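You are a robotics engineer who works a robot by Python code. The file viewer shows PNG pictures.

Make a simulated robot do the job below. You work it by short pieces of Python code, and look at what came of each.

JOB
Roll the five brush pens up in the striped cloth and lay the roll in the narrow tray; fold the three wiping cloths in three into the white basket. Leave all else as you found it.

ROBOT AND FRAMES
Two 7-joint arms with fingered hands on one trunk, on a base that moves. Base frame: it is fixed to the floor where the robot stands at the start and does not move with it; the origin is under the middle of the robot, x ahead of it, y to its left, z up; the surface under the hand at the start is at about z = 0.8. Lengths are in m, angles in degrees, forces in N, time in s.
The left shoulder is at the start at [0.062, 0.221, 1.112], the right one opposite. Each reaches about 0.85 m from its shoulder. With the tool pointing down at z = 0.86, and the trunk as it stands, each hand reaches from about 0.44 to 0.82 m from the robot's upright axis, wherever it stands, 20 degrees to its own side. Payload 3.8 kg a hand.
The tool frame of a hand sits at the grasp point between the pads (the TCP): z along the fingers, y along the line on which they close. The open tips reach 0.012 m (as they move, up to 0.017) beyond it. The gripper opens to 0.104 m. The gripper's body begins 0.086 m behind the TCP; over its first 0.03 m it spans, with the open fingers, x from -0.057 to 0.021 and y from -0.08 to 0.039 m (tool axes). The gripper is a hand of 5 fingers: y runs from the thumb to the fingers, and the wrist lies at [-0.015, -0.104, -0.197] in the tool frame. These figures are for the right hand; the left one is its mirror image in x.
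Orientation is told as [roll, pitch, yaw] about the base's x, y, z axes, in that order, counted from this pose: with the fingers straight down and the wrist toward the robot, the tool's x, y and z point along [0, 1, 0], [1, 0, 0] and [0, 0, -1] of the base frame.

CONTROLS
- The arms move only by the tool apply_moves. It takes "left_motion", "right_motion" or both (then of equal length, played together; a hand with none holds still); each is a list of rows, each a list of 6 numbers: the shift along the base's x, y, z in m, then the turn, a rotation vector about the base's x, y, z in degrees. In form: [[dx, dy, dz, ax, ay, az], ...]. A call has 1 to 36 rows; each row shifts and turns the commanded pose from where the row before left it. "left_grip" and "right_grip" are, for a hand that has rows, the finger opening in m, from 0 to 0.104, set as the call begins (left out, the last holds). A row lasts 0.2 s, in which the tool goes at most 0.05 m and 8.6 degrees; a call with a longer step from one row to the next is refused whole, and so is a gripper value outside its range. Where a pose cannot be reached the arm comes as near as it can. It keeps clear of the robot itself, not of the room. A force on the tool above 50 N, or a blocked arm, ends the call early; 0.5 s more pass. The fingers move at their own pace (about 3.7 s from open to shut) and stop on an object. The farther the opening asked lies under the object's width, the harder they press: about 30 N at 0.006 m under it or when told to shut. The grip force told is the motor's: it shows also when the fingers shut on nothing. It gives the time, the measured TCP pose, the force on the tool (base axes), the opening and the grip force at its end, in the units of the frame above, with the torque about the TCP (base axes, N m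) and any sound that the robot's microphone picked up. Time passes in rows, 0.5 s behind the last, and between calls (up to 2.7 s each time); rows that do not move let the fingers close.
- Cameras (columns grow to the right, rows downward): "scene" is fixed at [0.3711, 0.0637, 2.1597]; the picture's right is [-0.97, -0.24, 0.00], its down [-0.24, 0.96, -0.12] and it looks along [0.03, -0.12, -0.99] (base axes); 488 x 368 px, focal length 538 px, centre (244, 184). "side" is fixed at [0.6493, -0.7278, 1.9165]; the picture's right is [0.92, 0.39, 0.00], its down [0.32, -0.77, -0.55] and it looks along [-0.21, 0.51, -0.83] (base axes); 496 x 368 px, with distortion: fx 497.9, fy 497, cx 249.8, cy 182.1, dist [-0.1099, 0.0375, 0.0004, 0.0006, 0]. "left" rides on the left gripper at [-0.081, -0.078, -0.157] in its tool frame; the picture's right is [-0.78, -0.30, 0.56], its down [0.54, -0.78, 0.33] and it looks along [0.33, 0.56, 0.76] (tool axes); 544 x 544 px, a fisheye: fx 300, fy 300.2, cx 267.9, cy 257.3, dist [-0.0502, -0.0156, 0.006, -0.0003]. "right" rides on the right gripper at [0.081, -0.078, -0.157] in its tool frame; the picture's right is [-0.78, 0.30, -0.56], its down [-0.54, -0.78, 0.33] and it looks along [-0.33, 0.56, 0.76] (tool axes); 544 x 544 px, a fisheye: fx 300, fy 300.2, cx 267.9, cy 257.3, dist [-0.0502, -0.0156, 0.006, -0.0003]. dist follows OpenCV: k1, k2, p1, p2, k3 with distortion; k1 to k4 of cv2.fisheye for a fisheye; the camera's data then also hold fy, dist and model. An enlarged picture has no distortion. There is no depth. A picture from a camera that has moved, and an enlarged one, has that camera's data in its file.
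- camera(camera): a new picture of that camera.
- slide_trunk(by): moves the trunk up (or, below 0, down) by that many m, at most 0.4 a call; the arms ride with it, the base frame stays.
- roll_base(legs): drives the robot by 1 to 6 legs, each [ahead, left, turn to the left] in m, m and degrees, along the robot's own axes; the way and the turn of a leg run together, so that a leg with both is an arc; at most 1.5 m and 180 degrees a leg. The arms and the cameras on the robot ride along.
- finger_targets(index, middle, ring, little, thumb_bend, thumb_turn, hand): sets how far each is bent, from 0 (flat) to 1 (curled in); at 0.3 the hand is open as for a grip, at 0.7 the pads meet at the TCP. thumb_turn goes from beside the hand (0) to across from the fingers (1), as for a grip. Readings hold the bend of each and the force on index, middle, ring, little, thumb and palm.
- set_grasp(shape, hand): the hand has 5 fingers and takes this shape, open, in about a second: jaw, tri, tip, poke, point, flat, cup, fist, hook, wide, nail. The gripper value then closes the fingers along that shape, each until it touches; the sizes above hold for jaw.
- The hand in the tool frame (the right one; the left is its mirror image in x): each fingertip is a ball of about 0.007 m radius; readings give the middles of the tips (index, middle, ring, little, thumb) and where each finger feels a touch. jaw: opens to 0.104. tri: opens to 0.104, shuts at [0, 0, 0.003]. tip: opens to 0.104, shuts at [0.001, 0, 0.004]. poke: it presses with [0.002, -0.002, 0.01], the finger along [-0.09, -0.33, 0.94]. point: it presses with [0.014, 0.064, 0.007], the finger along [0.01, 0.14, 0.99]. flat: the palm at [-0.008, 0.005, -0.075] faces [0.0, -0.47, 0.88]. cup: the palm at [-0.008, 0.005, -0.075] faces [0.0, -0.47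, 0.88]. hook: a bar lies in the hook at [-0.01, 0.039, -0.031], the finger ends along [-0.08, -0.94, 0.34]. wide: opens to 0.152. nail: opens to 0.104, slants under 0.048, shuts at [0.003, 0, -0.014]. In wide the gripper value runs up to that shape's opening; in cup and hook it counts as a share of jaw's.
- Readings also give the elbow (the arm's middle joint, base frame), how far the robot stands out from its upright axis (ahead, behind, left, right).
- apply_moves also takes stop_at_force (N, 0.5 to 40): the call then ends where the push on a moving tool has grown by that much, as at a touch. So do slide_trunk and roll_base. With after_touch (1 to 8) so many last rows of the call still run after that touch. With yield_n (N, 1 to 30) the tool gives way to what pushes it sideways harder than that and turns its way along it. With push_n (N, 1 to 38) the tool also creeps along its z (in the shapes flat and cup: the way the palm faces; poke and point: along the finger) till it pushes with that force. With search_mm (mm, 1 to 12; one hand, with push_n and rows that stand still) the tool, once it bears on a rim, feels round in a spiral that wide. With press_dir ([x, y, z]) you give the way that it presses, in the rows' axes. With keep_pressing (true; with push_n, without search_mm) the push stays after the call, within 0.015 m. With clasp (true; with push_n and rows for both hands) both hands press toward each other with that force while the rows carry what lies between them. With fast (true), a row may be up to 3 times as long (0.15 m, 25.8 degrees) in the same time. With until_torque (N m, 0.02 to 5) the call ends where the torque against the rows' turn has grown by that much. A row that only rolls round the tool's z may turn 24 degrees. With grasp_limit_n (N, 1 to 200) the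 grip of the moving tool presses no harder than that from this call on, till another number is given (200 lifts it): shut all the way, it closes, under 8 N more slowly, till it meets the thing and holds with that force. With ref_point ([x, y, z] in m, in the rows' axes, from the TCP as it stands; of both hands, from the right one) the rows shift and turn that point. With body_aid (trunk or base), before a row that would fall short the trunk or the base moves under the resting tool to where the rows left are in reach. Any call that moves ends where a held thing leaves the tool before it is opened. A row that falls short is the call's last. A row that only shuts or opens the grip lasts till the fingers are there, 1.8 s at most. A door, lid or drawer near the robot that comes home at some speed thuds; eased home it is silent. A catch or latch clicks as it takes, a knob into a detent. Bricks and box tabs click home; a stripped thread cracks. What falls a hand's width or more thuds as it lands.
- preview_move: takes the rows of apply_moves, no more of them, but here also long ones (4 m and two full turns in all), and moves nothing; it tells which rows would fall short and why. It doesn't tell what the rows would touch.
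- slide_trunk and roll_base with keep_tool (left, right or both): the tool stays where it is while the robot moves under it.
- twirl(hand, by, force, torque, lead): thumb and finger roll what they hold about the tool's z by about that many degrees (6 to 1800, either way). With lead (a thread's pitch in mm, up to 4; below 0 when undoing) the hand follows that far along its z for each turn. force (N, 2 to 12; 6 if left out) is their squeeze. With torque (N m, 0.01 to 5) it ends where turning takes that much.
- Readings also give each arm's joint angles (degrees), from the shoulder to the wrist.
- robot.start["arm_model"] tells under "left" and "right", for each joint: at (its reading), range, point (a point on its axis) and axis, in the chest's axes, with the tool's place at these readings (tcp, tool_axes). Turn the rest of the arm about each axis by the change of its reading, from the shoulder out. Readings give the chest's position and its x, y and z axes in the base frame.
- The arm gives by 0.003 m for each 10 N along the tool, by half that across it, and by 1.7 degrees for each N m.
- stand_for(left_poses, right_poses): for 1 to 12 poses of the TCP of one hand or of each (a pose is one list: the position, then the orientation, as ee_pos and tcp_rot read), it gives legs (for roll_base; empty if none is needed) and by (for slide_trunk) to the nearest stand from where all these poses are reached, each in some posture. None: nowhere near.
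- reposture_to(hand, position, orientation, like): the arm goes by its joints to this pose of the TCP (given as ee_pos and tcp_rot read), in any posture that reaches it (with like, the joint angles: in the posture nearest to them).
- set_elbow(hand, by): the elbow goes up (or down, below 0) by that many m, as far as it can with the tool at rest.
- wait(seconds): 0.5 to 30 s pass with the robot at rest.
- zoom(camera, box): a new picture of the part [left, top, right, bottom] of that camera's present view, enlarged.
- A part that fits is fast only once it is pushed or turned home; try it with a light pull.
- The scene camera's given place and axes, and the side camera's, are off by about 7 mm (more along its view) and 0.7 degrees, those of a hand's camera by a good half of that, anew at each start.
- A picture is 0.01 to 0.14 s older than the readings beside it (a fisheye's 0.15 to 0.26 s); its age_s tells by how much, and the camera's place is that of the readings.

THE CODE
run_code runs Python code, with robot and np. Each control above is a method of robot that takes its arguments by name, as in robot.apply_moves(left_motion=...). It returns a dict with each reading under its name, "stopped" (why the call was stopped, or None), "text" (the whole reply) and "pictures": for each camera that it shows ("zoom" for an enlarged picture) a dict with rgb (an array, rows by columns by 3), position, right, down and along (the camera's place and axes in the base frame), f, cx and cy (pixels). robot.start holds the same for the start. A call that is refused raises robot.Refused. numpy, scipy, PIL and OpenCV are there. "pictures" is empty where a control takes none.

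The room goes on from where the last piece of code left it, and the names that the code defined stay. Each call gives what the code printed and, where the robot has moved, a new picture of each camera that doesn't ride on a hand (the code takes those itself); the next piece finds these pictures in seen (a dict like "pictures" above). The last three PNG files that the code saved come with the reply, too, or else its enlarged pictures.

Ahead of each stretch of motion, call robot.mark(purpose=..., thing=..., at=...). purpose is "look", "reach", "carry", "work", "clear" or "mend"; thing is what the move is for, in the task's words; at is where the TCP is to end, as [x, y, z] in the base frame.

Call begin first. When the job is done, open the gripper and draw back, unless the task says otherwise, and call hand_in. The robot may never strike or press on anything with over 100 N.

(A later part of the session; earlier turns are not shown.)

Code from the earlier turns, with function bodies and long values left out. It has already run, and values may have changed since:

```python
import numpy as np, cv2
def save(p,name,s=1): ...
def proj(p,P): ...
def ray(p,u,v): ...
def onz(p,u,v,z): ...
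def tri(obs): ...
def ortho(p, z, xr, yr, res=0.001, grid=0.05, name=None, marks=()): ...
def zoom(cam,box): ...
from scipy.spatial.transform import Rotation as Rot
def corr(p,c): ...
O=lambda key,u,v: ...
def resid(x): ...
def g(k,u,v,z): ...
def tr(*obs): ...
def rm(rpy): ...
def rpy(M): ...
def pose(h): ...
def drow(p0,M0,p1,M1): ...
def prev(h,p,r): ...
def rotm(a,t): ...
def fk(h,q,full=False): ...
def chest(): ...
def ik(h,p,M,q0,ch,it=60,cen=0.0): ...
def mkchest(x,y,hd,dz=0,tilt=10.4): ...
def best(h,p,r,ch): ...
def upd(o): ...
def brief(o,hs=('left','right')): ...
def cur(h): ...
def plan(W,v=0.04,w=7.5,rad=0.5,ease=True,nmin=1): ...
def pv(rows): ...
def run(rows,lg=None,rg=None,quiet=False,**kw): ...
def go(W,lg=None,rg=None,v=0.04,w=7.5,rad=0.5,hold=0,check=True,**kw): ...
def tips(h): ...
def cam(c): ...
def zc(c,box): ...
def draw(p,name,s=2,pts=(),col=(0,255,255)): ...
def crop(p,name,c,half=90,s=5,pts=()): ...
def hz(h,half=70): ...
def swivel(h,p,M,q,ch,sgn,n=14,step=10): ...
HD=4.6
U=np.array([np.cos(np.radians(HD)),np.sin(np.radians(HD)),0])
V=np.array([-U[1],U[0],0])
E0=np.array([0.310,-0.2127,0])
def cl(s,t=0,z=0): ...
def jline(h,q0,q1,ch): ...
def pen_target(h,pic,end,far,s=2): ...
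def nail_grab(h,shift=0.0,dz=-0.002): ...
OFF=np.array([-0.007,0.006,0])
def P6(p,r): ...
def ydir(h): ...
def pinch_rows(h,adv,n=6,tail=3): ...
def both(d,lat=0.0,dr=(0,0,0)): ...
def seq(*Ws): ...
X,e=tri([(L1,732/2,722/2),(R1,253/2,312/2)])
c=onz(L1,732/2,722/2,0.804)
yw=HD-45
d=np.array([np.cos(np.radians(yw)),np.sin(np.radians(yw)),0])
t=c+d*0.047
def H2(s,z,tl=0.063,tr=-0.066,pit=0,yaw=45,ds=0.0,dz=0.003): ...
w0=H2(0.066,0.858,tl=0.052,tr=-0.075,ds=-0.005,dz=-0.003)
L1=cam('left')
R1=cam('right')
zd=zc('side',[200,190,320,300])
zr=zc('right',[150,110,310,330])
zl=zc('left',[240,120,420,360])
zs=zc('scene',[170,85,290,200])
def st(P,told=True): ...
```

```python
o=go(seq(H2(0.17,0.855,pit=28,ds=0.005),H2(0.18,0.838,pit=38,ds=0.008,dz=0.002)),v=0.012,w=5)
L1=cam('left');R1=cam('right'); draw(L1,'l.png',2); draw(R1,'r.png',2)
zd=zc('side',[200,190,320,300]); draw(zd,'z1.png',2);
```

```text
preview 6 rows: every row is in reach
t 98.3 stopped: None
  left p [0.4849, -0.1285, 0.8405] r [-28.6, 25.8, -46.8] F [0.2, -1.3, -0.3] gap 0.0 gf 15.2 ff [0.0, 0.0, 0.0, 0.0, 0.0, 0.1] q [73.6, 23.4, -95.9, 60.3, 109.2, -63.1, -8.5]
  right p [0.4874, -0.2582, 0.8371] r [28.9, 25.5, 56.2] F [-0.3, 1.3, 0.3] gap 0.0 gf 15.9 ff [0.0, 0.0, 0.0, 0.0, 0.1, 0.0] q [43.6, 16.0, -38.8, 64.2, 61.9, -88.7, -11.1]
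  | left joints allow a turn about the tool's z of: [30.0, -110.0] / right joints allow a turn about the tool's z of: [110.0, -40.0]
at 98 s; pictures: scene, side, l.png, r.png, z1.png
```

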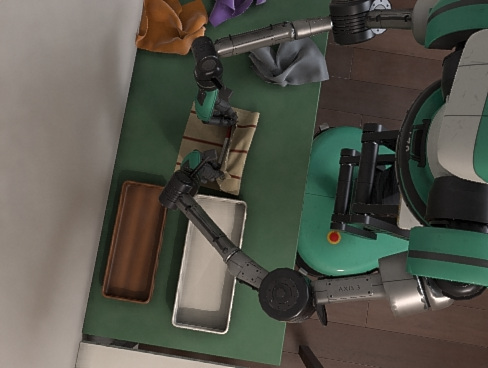

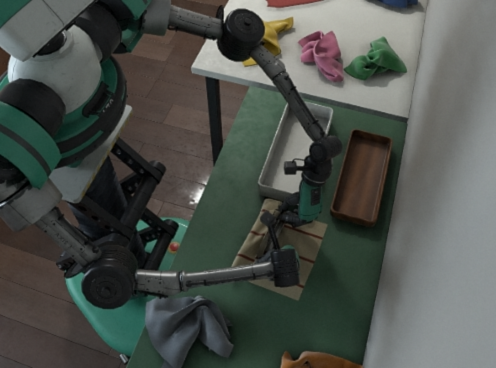

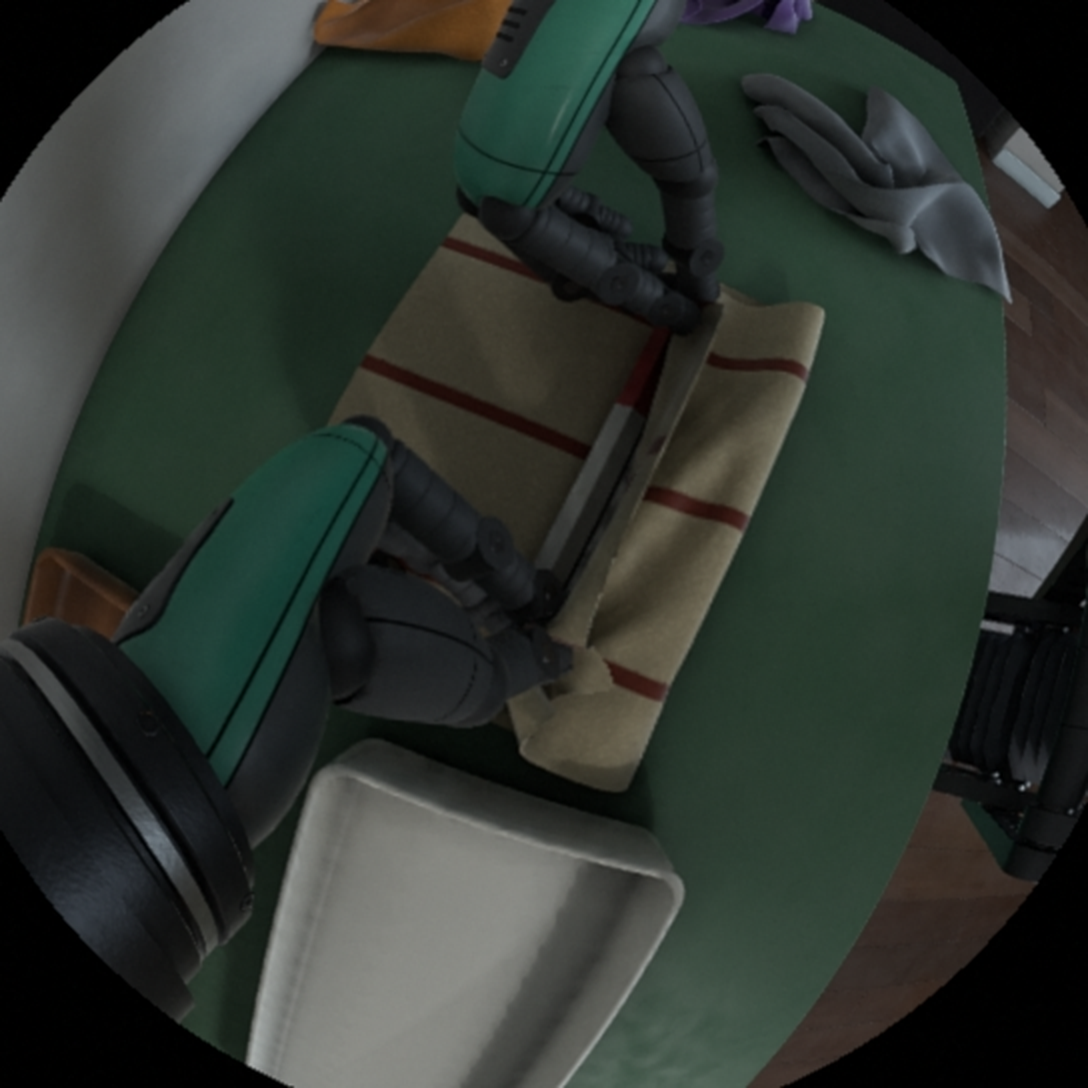

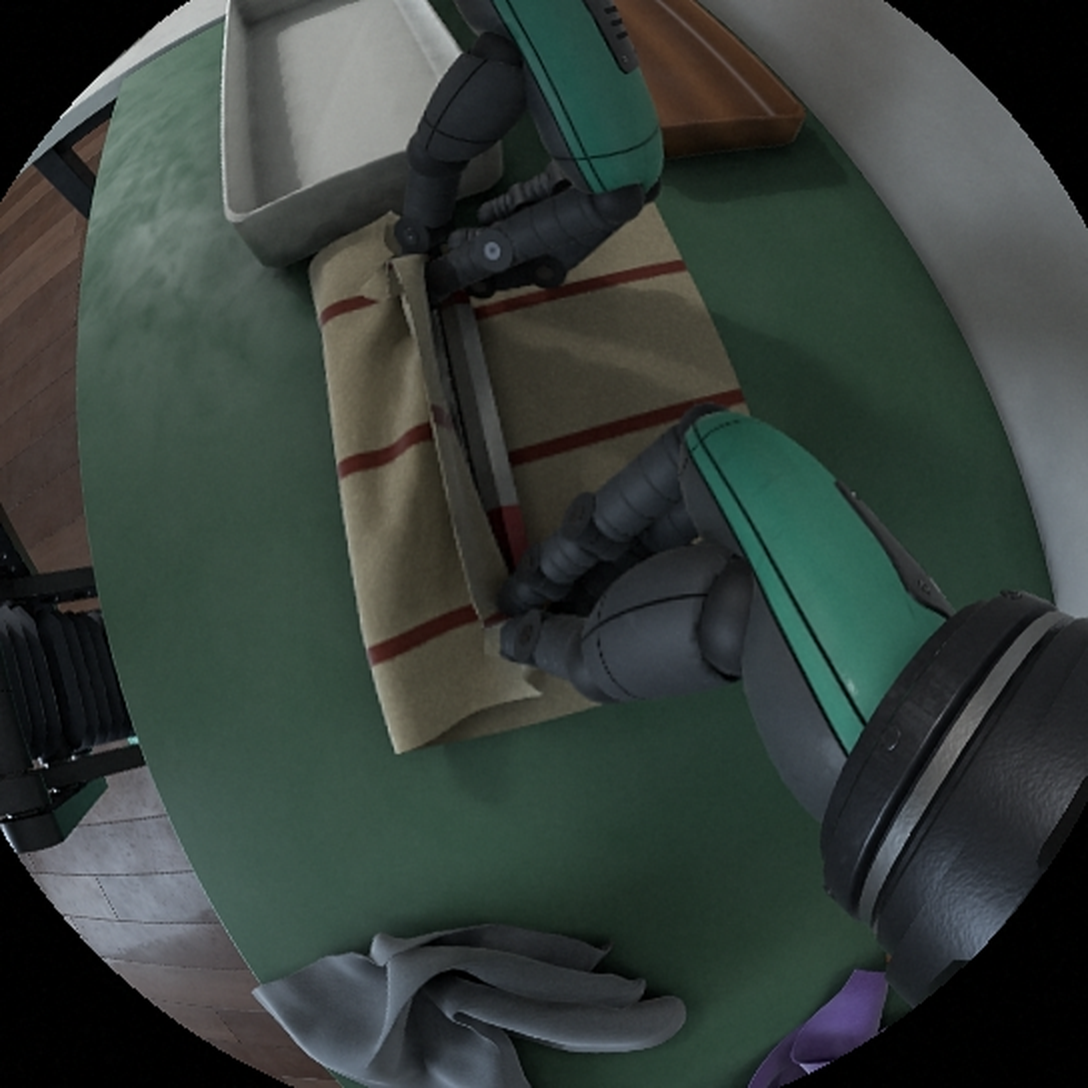

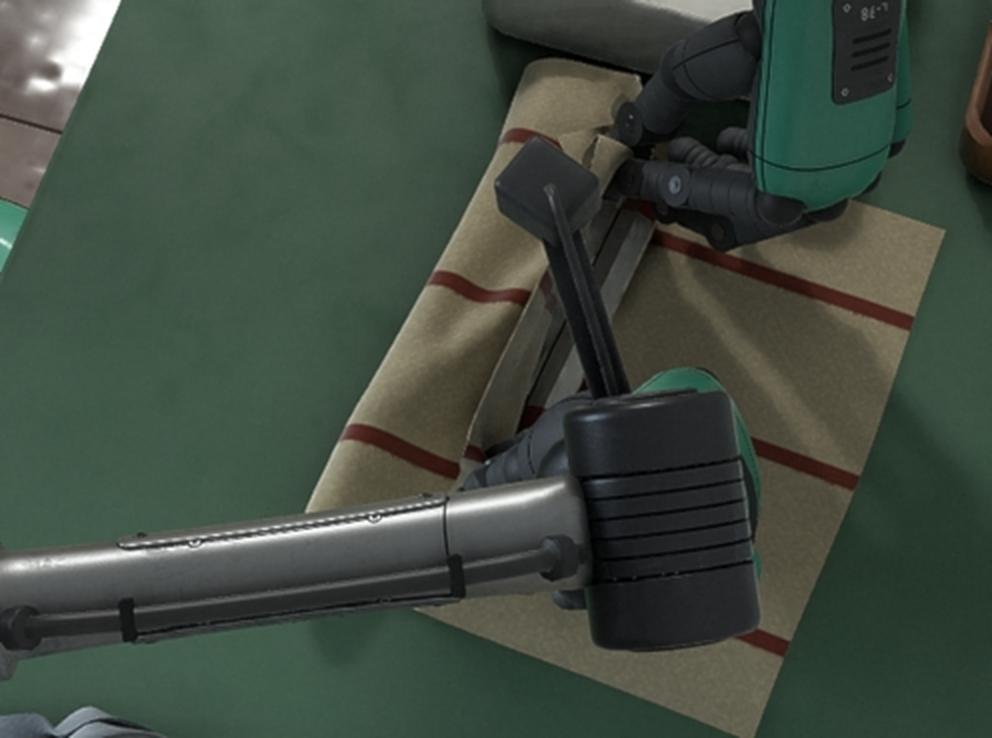

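```python
def T2(a,b): X,e=tri([(R1,a[0]/2,a[1]/2),(L1,b[0]/2,b[1]/2)]); return st(X),e[0]
print('red border',T2((505,507),(630,407)))
print('fold mid stripe',T2((339,470),(747,521)),'fold right stripe',T2((369,657),(806,372)),'left stripe',T2((322,316),(667,692)))
print('fold right end',T2((395,752),(824,312)))
print('strip mid',T2((437,415),(657,445)))
print('far edge mid',T2((745,395),(363,360)))
zr=zc('right',[150,110,310,390]); draw(zr,'r.png',1.8)
zl=zc('left',[240,120,430,400]); draw(zl,'l.png',1.8)
zs=zc('scene',[170,85,290,200]); draw(zs,'z1.png',2,[cl(s,t,0.805) for t in(-.12,0.12) for s in np.arange(0,0.31,0.05)]);
```

```text
red border (array([ 0.1836, -0.0238,  0.8194]), np.float64(0.0005))
fold mid stripe (array([0.1322, 0.0063, 0.8348]), np.float64(0.0011)) fold right stripe (array([ 0.1235, -0.0589,  0.837 ]), np.float64(0.001)) left stripe (array([0.1398, 0.0717, 0.8325]), np.float64(0.001))
fold right end (array([ 0.1195, -0.0925,  0.8351]), np.float64(0.0013))
strip mid (array([0.1743, 0.0015, 0.8617]), np.float64(0.0003))
far edge mid (array([ 0.2931, -0.0107,  0.8065]), np.float64(0.0008))
at 98 s; pictures: r.png, l.png, z1.png
```

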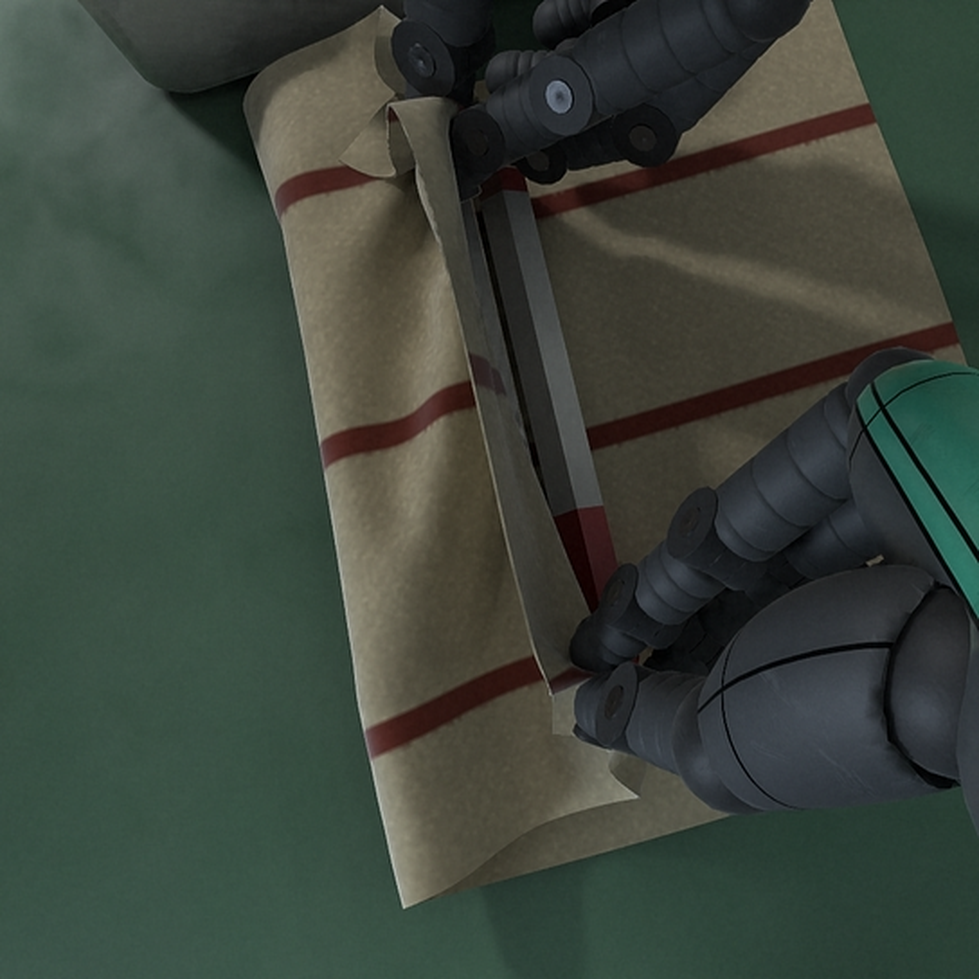

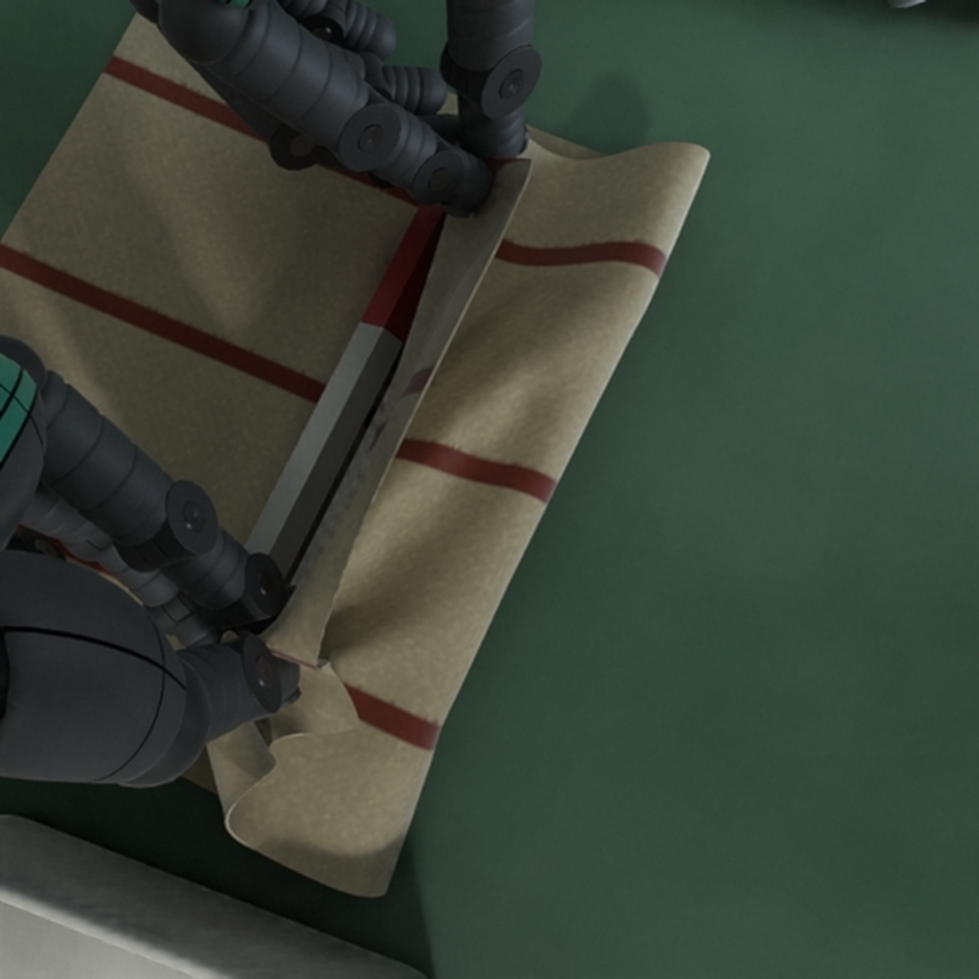

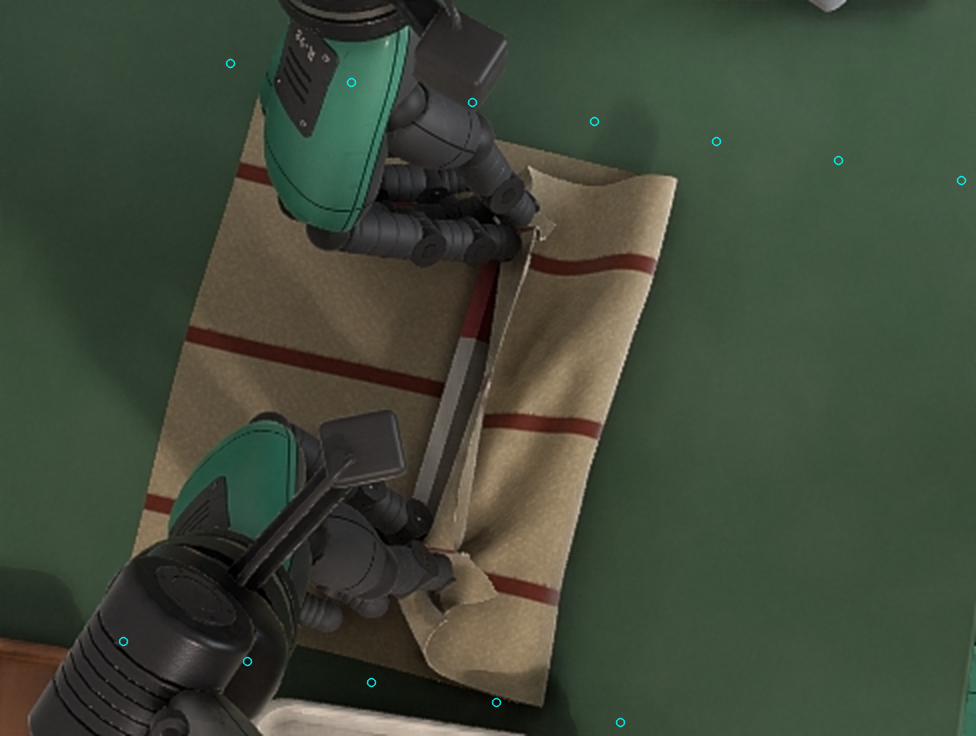

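```python
o=run({'left':[[0]*6]*4,'right':[[0]*6]*4},lg=0.03,rg=0.03)
L1=cam('left'); draw(L1,'l0.png',2)
o=go(seq(H2(0.205,0.836,pit=34,ds=0.008,dz=0.002),H2(0.228,0.84,pit=25,ds=0.008,dz=0.002),H2(0.235,0.862,pit=15,ds=0.006,dz=0.002)),v=0.012,w=5)
L1=cam('left');R1=cam('right'); draw(L1,'l.png',2); draw(R1,'r.png',2);
```

```text
t 99.8 stopped: None
  left p [0.4851, -0.1282, 0.8403] r [-28.6, 25.8, -46.8] F [0.2, -0.1, -0.4] gap 0.03 gf 0.1 ff [0.0, 0.0, 0.0, 0.1, 0.0, 0.0] q [73.6, 23.5, -96.0, 60.3, 109.2, -63.1, -8.6]
  right p [0.4878, -0.2582, 0.8369] r [28.8, 25.5, 56.2] F [-0.3, 0.1, 0.3] gap 0.0308 gf 0.0 ff [0.0, 0.1, 0.0, 0.1, 0.0, 0.0] q [43.6, 16.1, -38.8, 64.3, 61.8, -88.6, -11.1]
  | left joints allow a turn about the tool's z of: [30.0, -110.0] / right joints allow a turn about the tool's z of: [110.0, -40.0]
preview 8 rows: every row is in reach
t 101.9 stopped: None
  left p [0.5383, -0.1242, 0.8631] r [-10.8, 10.4, -41.6] F [0.1, 0.0, -0.4] gap 0.03 gf 0.0 ff [0.0, 0.1, 0.1, 0.0, 0.1, 0.0] q [79.3, 30.5, -100.0, 75.0, 94.7, -44.4, -1.8]
  right p [0.5427, -0.2536, 0.8619] r [10.9, 10.6, 50.4] F [-0.4, 0.3, -0.3] gap 0.0308 gf 0.0 ff [0.0, 0.0, 0.1, 0.0, 0.0, 0.1] q [40.8, 20.7, -38.2, 78.0, 53.4, -75.4, -12.2]
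  | left joints allow a turn about the tool's z of: [50.0, -130.0] / right joints allow a turn about the tool's z of: [130.0, -60.0]
at 102 s; pictures: scene, side, l0.png, l.png, r.png
```

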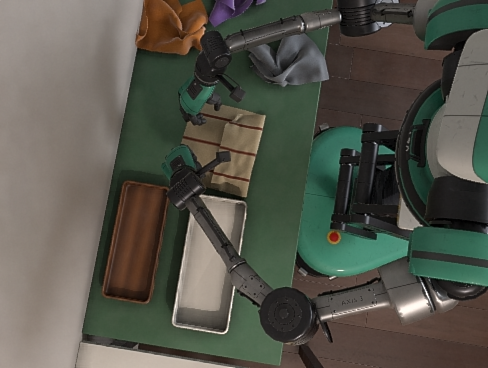

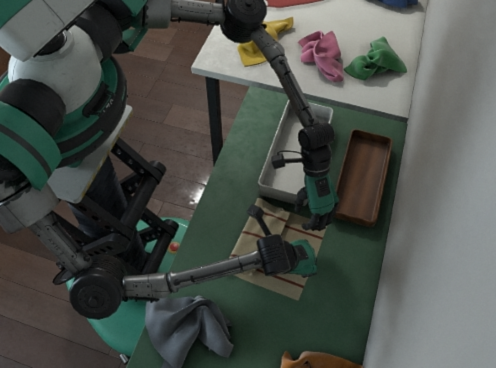

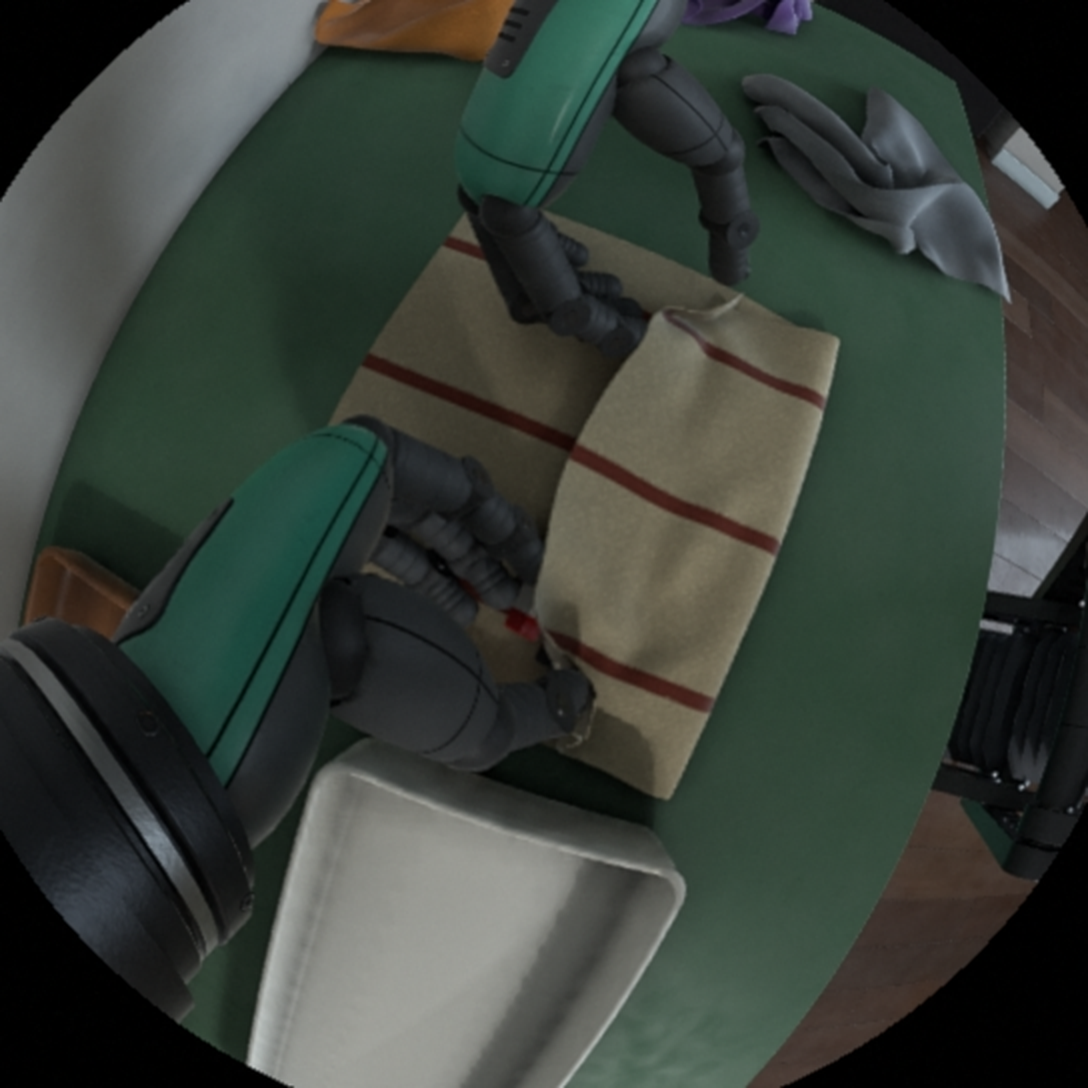

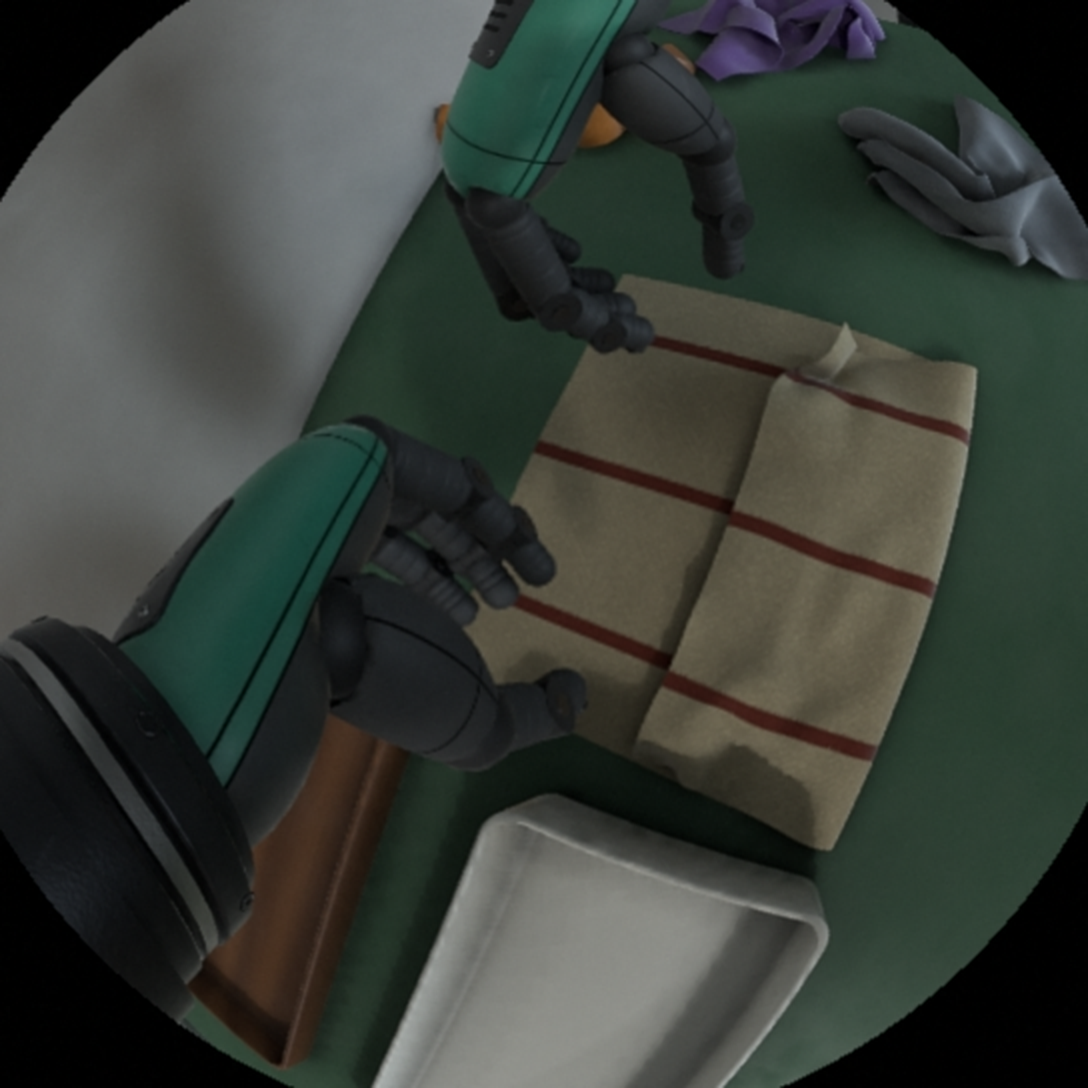

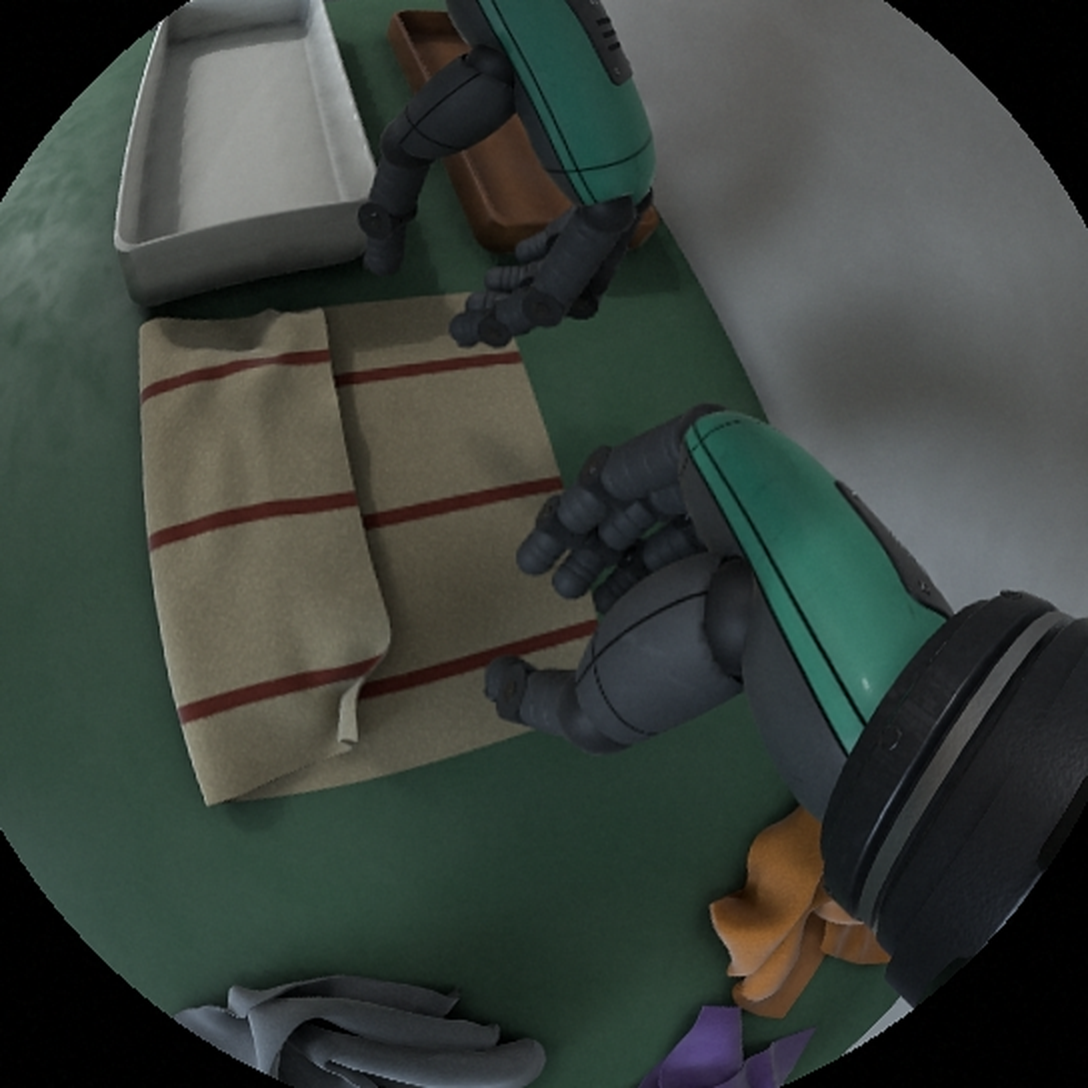

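```python
def T3(a,b,s=2): X,e=tri([(R1,a[0]/s,a[1]/s),(L1,b[0]/s,b[1]/s)]); return X,round(e[0],4)
print('far mid',T3((561,484),(539,448)),'far left stripe',onz(R1,519/2,357/2,0.803),'far right corner',onz(L1,622/2,275/2,0.803))
print('flap edge mid',T3((357,498),(731,519)),'left',T3((330,355),(665,678)))
print('fold mid',T3((151,544),(935,589)),'right end',T3((208,804),(976,368)),'left end',T3((140,325),(832,848)))
print('left edge',onz(R1,420/2,296/2,0.803),onz(L1,600/2,742/2,0.803),'right edge',onz(R1,500/2,742/2,0.803),onz(L1,780/2,308/2,0.803))
print('basket corner',T3((122,248),(826,935)),onz(L1,490/2,822/2,0.85),onz(L1,650/2,862/2,0.85))
```

```text
far mid (array([ 0.5973, -0.1945,  0.8024]), np.float64(0.0001)) far left stripe [ 0.5951 -0.127   0.803 ] far right corner [ 0.5959 -0.2983  0.803 ]
flap edge mid (array([ 0.502 , -0.1886,  0.8155]), np.float64(0.001)) left (array([ 0.5018, -0.122 ,  0.8152]), np.float64(0.0004))
fold mid (array([ 0.413 , -0.1908,  0.8156]), np.float64(0.002)) right end (array([ 0.4134, -0.2921,  0.819 ]), np.float64(0.0021)) left end (array([ 0.4098, -0.0839,  0.8115]), np.float64(0.0011))
left edge [ 0.5527 -0.0861  0.803 ] [ 0.5162 -0.0866  0.803 ] right edge [ 0.5369 -0.297   0.803 ] [ 0.5116 -0.2998  0.803 ]
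basket corner (array([ 0.4028, -0.0592,  0.8432]), np.float64(0.0026)) [ 0.5296 -0.0502  0.85  ] [ 0.4733 -0.0643  0.85  ]
at 102 s; pictures: none, as the robot has not moved
```

```python
robot.mark(purpose='reach',thing='far end of the striped cloth',at=[0.559,-0.267,0.81])
W={'left':[[0.558,-0.119,0.85,0,0,-48],[0.559,-0.119,0.818,0,0,-48]],'right':[[0.558,-0.266,0.85,0,0,48],[0.559,-0.266,0.814,0,0,48]]}
o=go(W,lg=0.046,rg=0.046,v=0.014,w=5)
o=run({'left':[[0]*6]*4,'right':[[0]*6]*4},push_n=7)
draw(hz('left',100),'l.png',1.5); draw(hz('right',100),'r.png',1.5); print(tips('left'),tips('right'))
```

```text
preview 7 rows: every row is in reach
t 103.7 stopped: None
  left p [0.5588, -0.1189, 0.8185] r [0.2, 0.3, -47.9] F [0.4, 0.1, -0.1] gap 0.0441 gf 0.1 ff [0.0, 0.0, 0.1, 0.0, 0.0, 0.0] q [73.5, 31.2, -100.9, 74.6, 84.6, -29.4, -9.6]
  right p [0.5588, -0.266, 0.8144] r [-0.1, -0.1, 48.2] F [-0.3, 0.2, -0.1] gap 0.0456 gf 0.1 ff [0.0, 0.0, 0.1, 0.0, 0.0, 0.1] q [31.5, 24.3, -38.5, 82.7, 44.7, -56.7, -15.2]
  | left joints allow a turn about the tool's z of: [0.0, 0.0] / right joints allow a turn about the tool's z of: [150.0, -70.0]
t 105.0 stopped: None
  left p [0.5594, -0.1195, 0.8123] r [0.3, 0.0, -47.9] F [-0.5, -0.1, 8.3] gap 0.0449 gf 0.2 ff [0.1, 0.0, 0.0, 0.0, 0.9, 0.0] q [72.4, 30.5, -100.5, 73.1, 85.0, -28.7, -10.9]
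  right p [0.559, -0.2657, 0.8078] r [-0.2, -0.2, 48.2] F [-0.4, 0.3, 9.2] gap 0.046 gf 0.2 ff [0.0, 0.0, 0.0, 0.1, 1.4, 0.0] q [31.5, 23.8, -38.7, 81.2, 44.7, -55.6, -16.0]
  | left joints allow a turn about the tool's z of: [0.0, 0.0] / right joints allow a turn about the tool's z of: [140.0, -70.0]
[[ 0.5741 -0.1449  0.8087]
 [ 0.5874 -0.1342  0.8084]
 [ 0.5993 -0.1236  0.8124]
 [ 0.6118 -0.1152  0.8248]
 [ 0.5392 -0.0969  0.8095]] [[ 0.5742 -0.2399  0.8038]
 [ 0.5869 -0.2507  0.8036]
 [ 0.599  -0.2612  0.8082]
 [ 0.6133 -0.2699  0.8209]
 [ 0.5386 -0.2887  0.8045]]
at 105 s; pictures: scene, side, l.png, r.png
```

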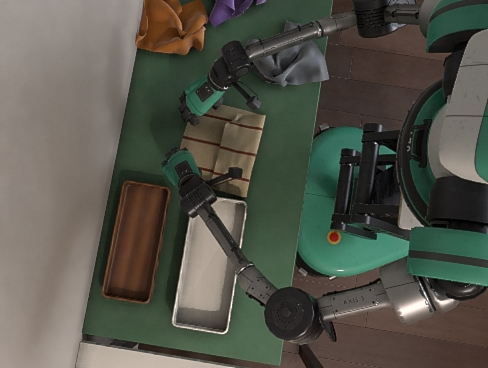

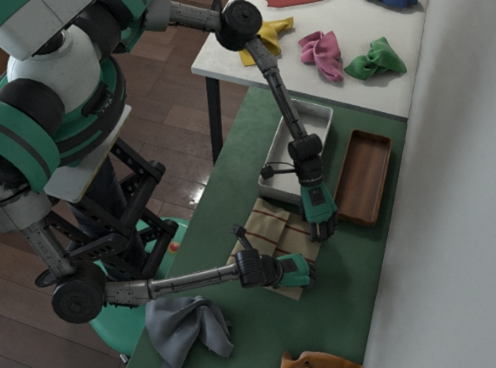

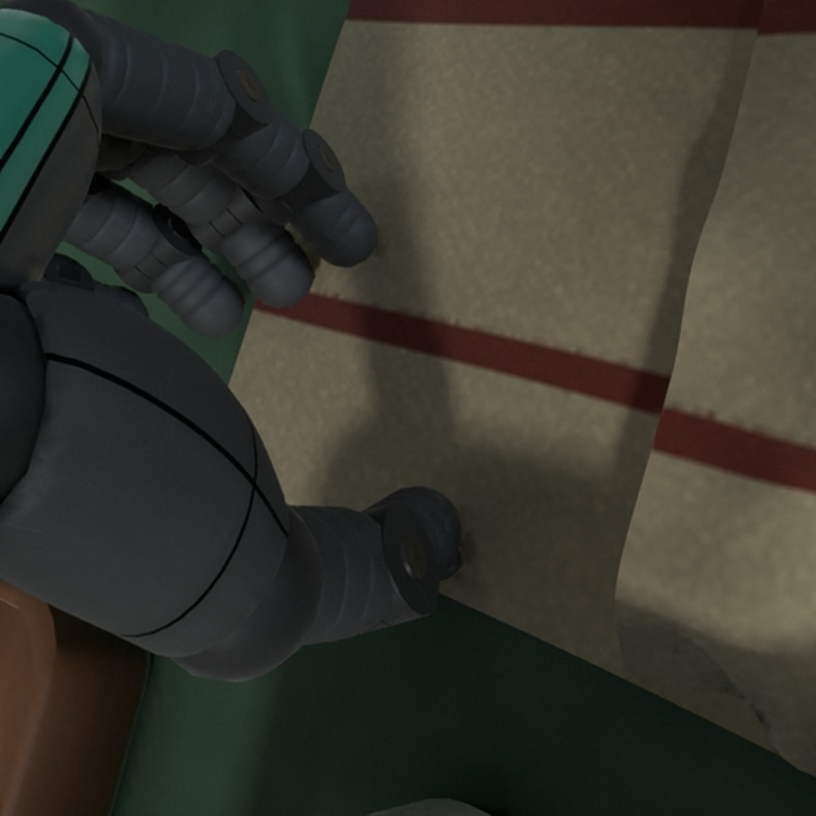

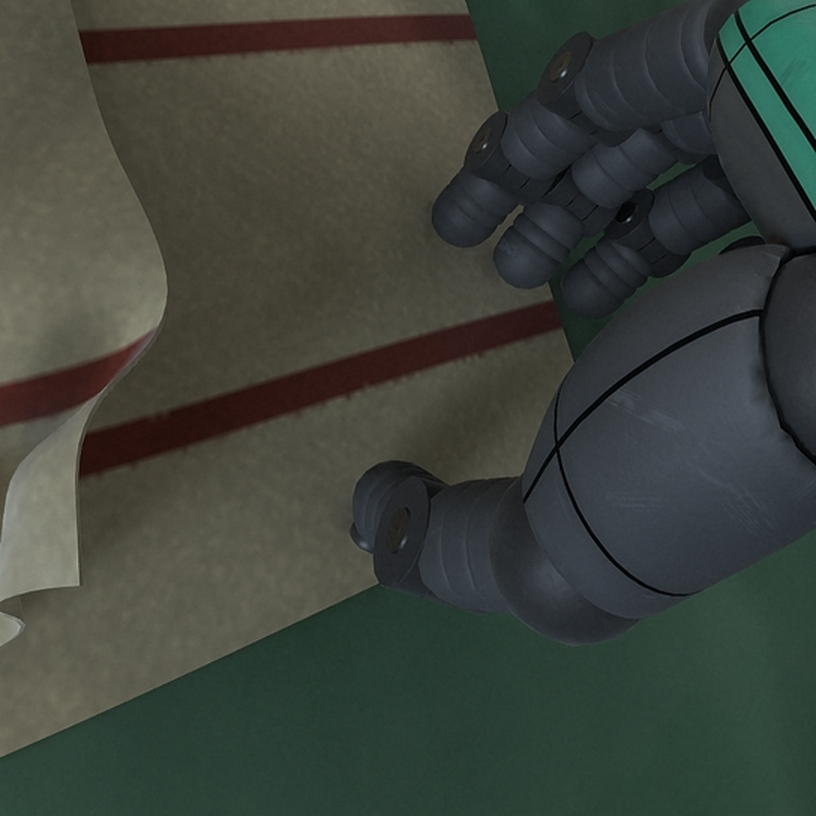

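```python
o=run({'left':[[-0.01/7,-0.014/7,0,0,0,0]]*7+[[0]*6]*3,'right':[[-0.01/7,0.014/7,0,0,0,0]]*7+[[0]*6]*3},lg=0.0,rg=0.0,push_n=7,grasp_limit_n=15)
robot.mark(purpose='work',thing='roll the pens up in the striped cloth',at=[0.46,-0.2,0.89])
yl_,yr_=cur('left')[1],cur('right')[1]
def X2(x,z,pit=0,yaw=48,dy=0,dx=0):
    def ori(sg): return rpy(Rot.from_rotvec(np.array([0,1,0])*np.radians(pit)).as_matrix()@rm([0,0,sg*yaw]))
    return {'left':np.r_[x+dx,yl_+dy,z+0.004,ori(-1)],'right':np.r_[x-dx,yr_+dy,z,ori(1)]}
o=go(seq(X2(0.542,0.835),X2(0.505,0.862,pit=-5),X2(0.482,0.875,pit=-10)),v=0.012,w=4)
L1=cam('left');R1=cam('right'); draw(L1,'l.png',2); draw(R1,'r.png',2)
zd=zc('side',[200,190,320,300]); draw(zd,'z1.png',2);
```

```text
t 107.5 stopped: None
  left p [0.5492, -0.1333, 0.8136] r [0.4, 0.2, -47.8] F [-1.5, 1.4, 10.7] gap 0.0 gf 5.9 ff [0.0, 0.0, 0.0, 0.0, 7.5, 0.0] q [73.0, 30.3, -101.5, 76.0, 79.9, -28.8, -4.2]
  right p [0.5491, -0.252, 0.8088] r [-0.2, -0.3, 48.1] F [0.3, 1.7, 4.6] gap 0.0 gf 15.1 ff [0.1, 0.0, 0.1, 0.0, 0.8, 0.0] q [30.5, 23.1, -39.4, 83.3, 42.2, -56.0, -13.3]
  | left joints allow a turn about the tool's z of: [0.0, 0.0] / right joints allow a turn about the tool's z of: [140.0, -70.0]
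preview 10 rows: every row is in reach
t 110.0 stopped: None
  left p [0.481, -0.1328, 0.8739] r [7.0, -6.6, -48.5] F [0.5, -0.1, -0.2] gap 0.0 gf 14.9 ff [0.1, 0.1, 0.0, 0.1, 0.0, 0.0] q [72.2, 47.2, -98.4, 108.0, 42.7, -33.0, 26.7]
  right p [0.4819, -0.2524, 0.8707] r [-7.3, -6.4, 48.2] F [-0.4, 0.1, 0.3] gap 0.0 gf 14.8 ff [0.0, 0.1, 0.0, 0.0, 0.1, 0.0] q [18.2, 32.6, -37.6, 112.8, 28.4, -59.2, 0.1]
  | left joints allow a turn about the tool's z of: [10.0, -160.0] / right joints allow a turn about the tool's z of: [100.0, -190.0]
at 111 s; pictures: scene, side, l.png, r.png, z1.png
```

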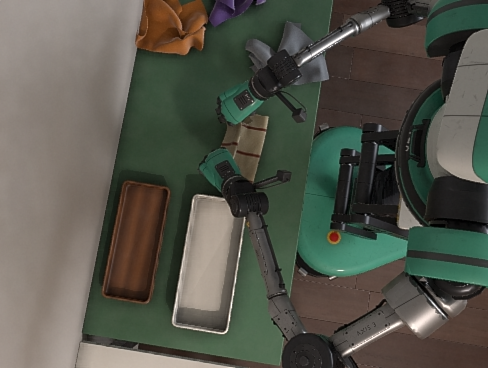

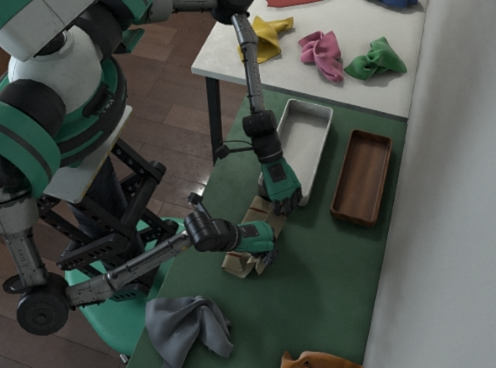

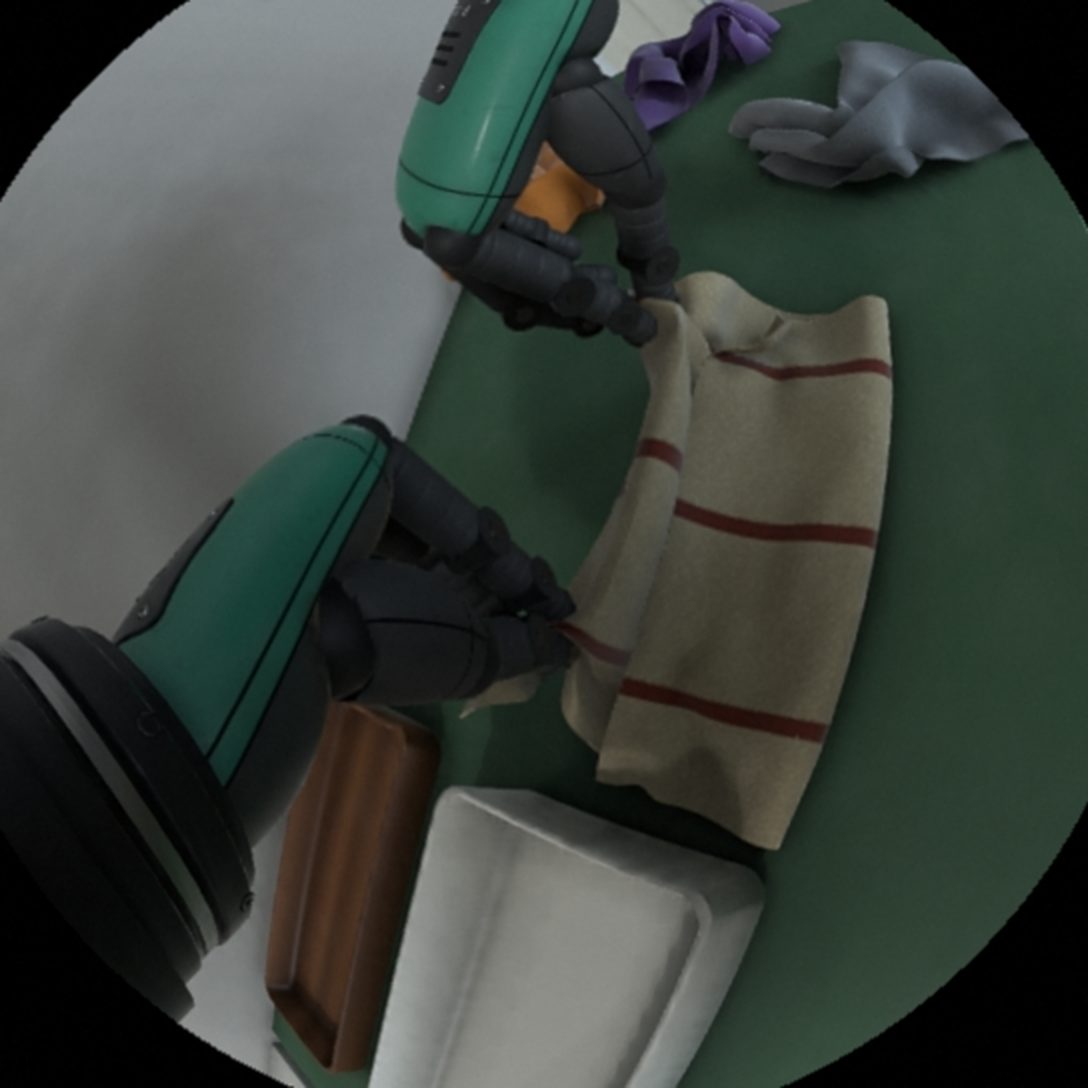

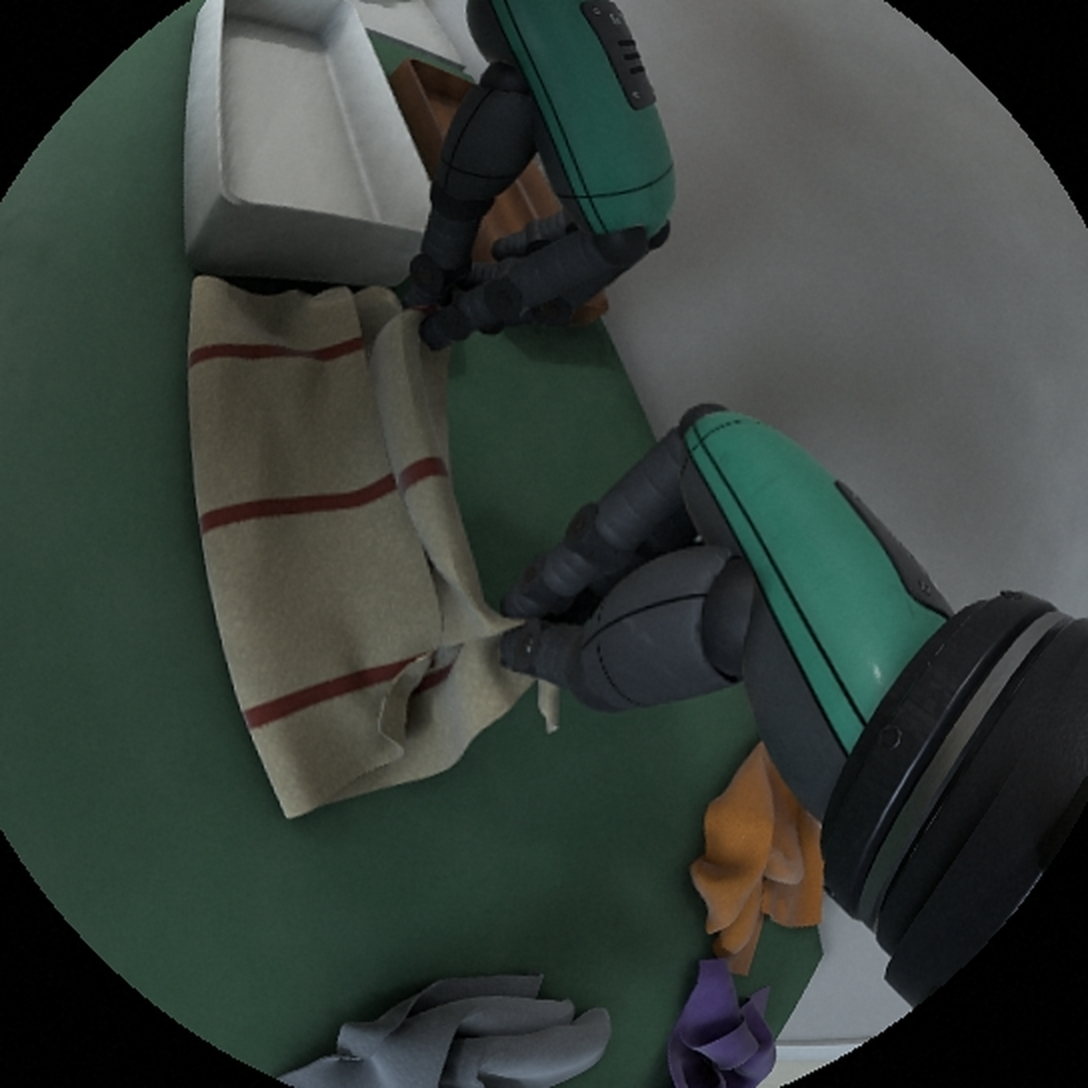

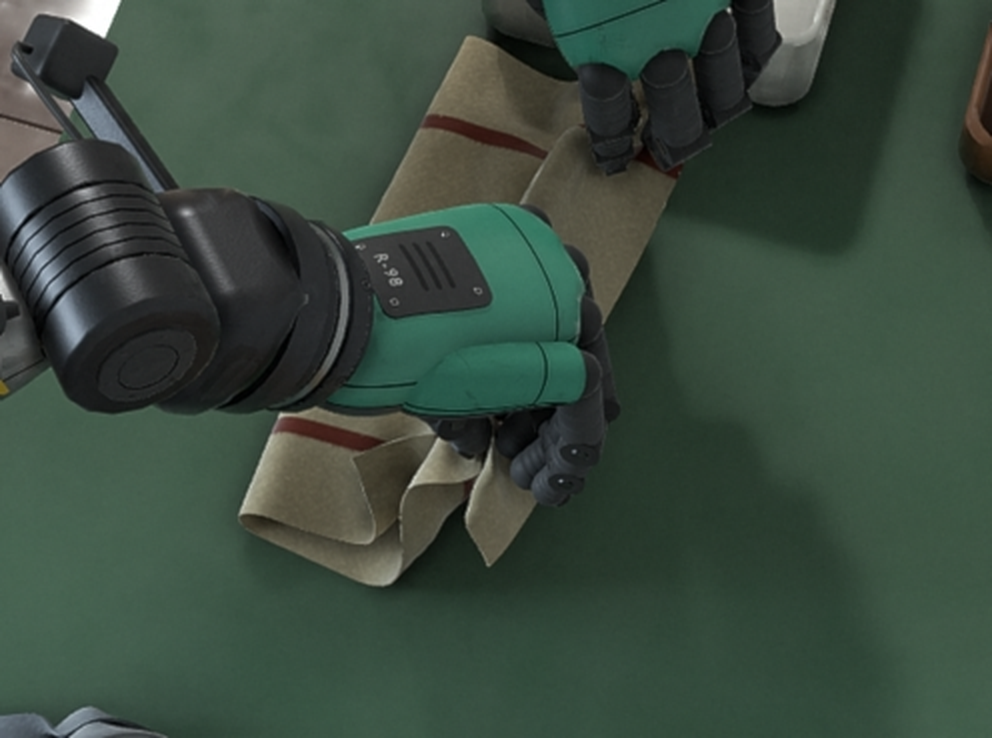

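```python
print('fold',T3((203,524),(875,539)),'flap edge',T3((394,483),(677,508)))
o=go(seq(X2(0.46,0.895,pit=-14),X2(0.44,0.905,pit=-18)),v=0.010,w=4)
L1=cam('left');R1=cam('right'); draw(L1,'l.png',2); draw(R1,'r.png',2)
zd=zc('side',[200,200,300,290]); draw(zd,'z1.png',2);
```

```text
fold (array([ 0.4001, -0.1906,  0.8104]), np.float64(0.0011)) flap edge (array([ 0.4708, -0.1882,  0.8341]), np.float64(0.0001))
preview 7 rows: every row is in reach
t 112.5 stopped: None
  left p [0.4407, -0.1335, 0.909] r [13.4, -11.9, -49.4] F [0.5, -0.1, -0.4] gap 0.0 gf 14.7 ff [0.0, 0.0, 0.1, 0.0, 0.0, 0.1] q [65.8, 55.3, -93.2, 123.7, 22.8, -39.1, 37.1]
  right p [0.4404, -0.2522, 0.9051] r [-13.6, -12.0, 49.5] F [-0.3, 0.1, -0.3] gap 0.0 gf 14.8 ff [0.0, 0.1, 0.1, 0.0, 0.1, 0.1] q [9.4, 36.8, -36.7, 127.4, 16.4, -58.3, 5.5]
  | left joints allow a turn about the tool's z of: [30.0, -130.0] / right joints allow a turn about the tool's z of: [70.0, -230.0]
at 113 s; pictures: scene, side, l.png, r.png, z1.png
```

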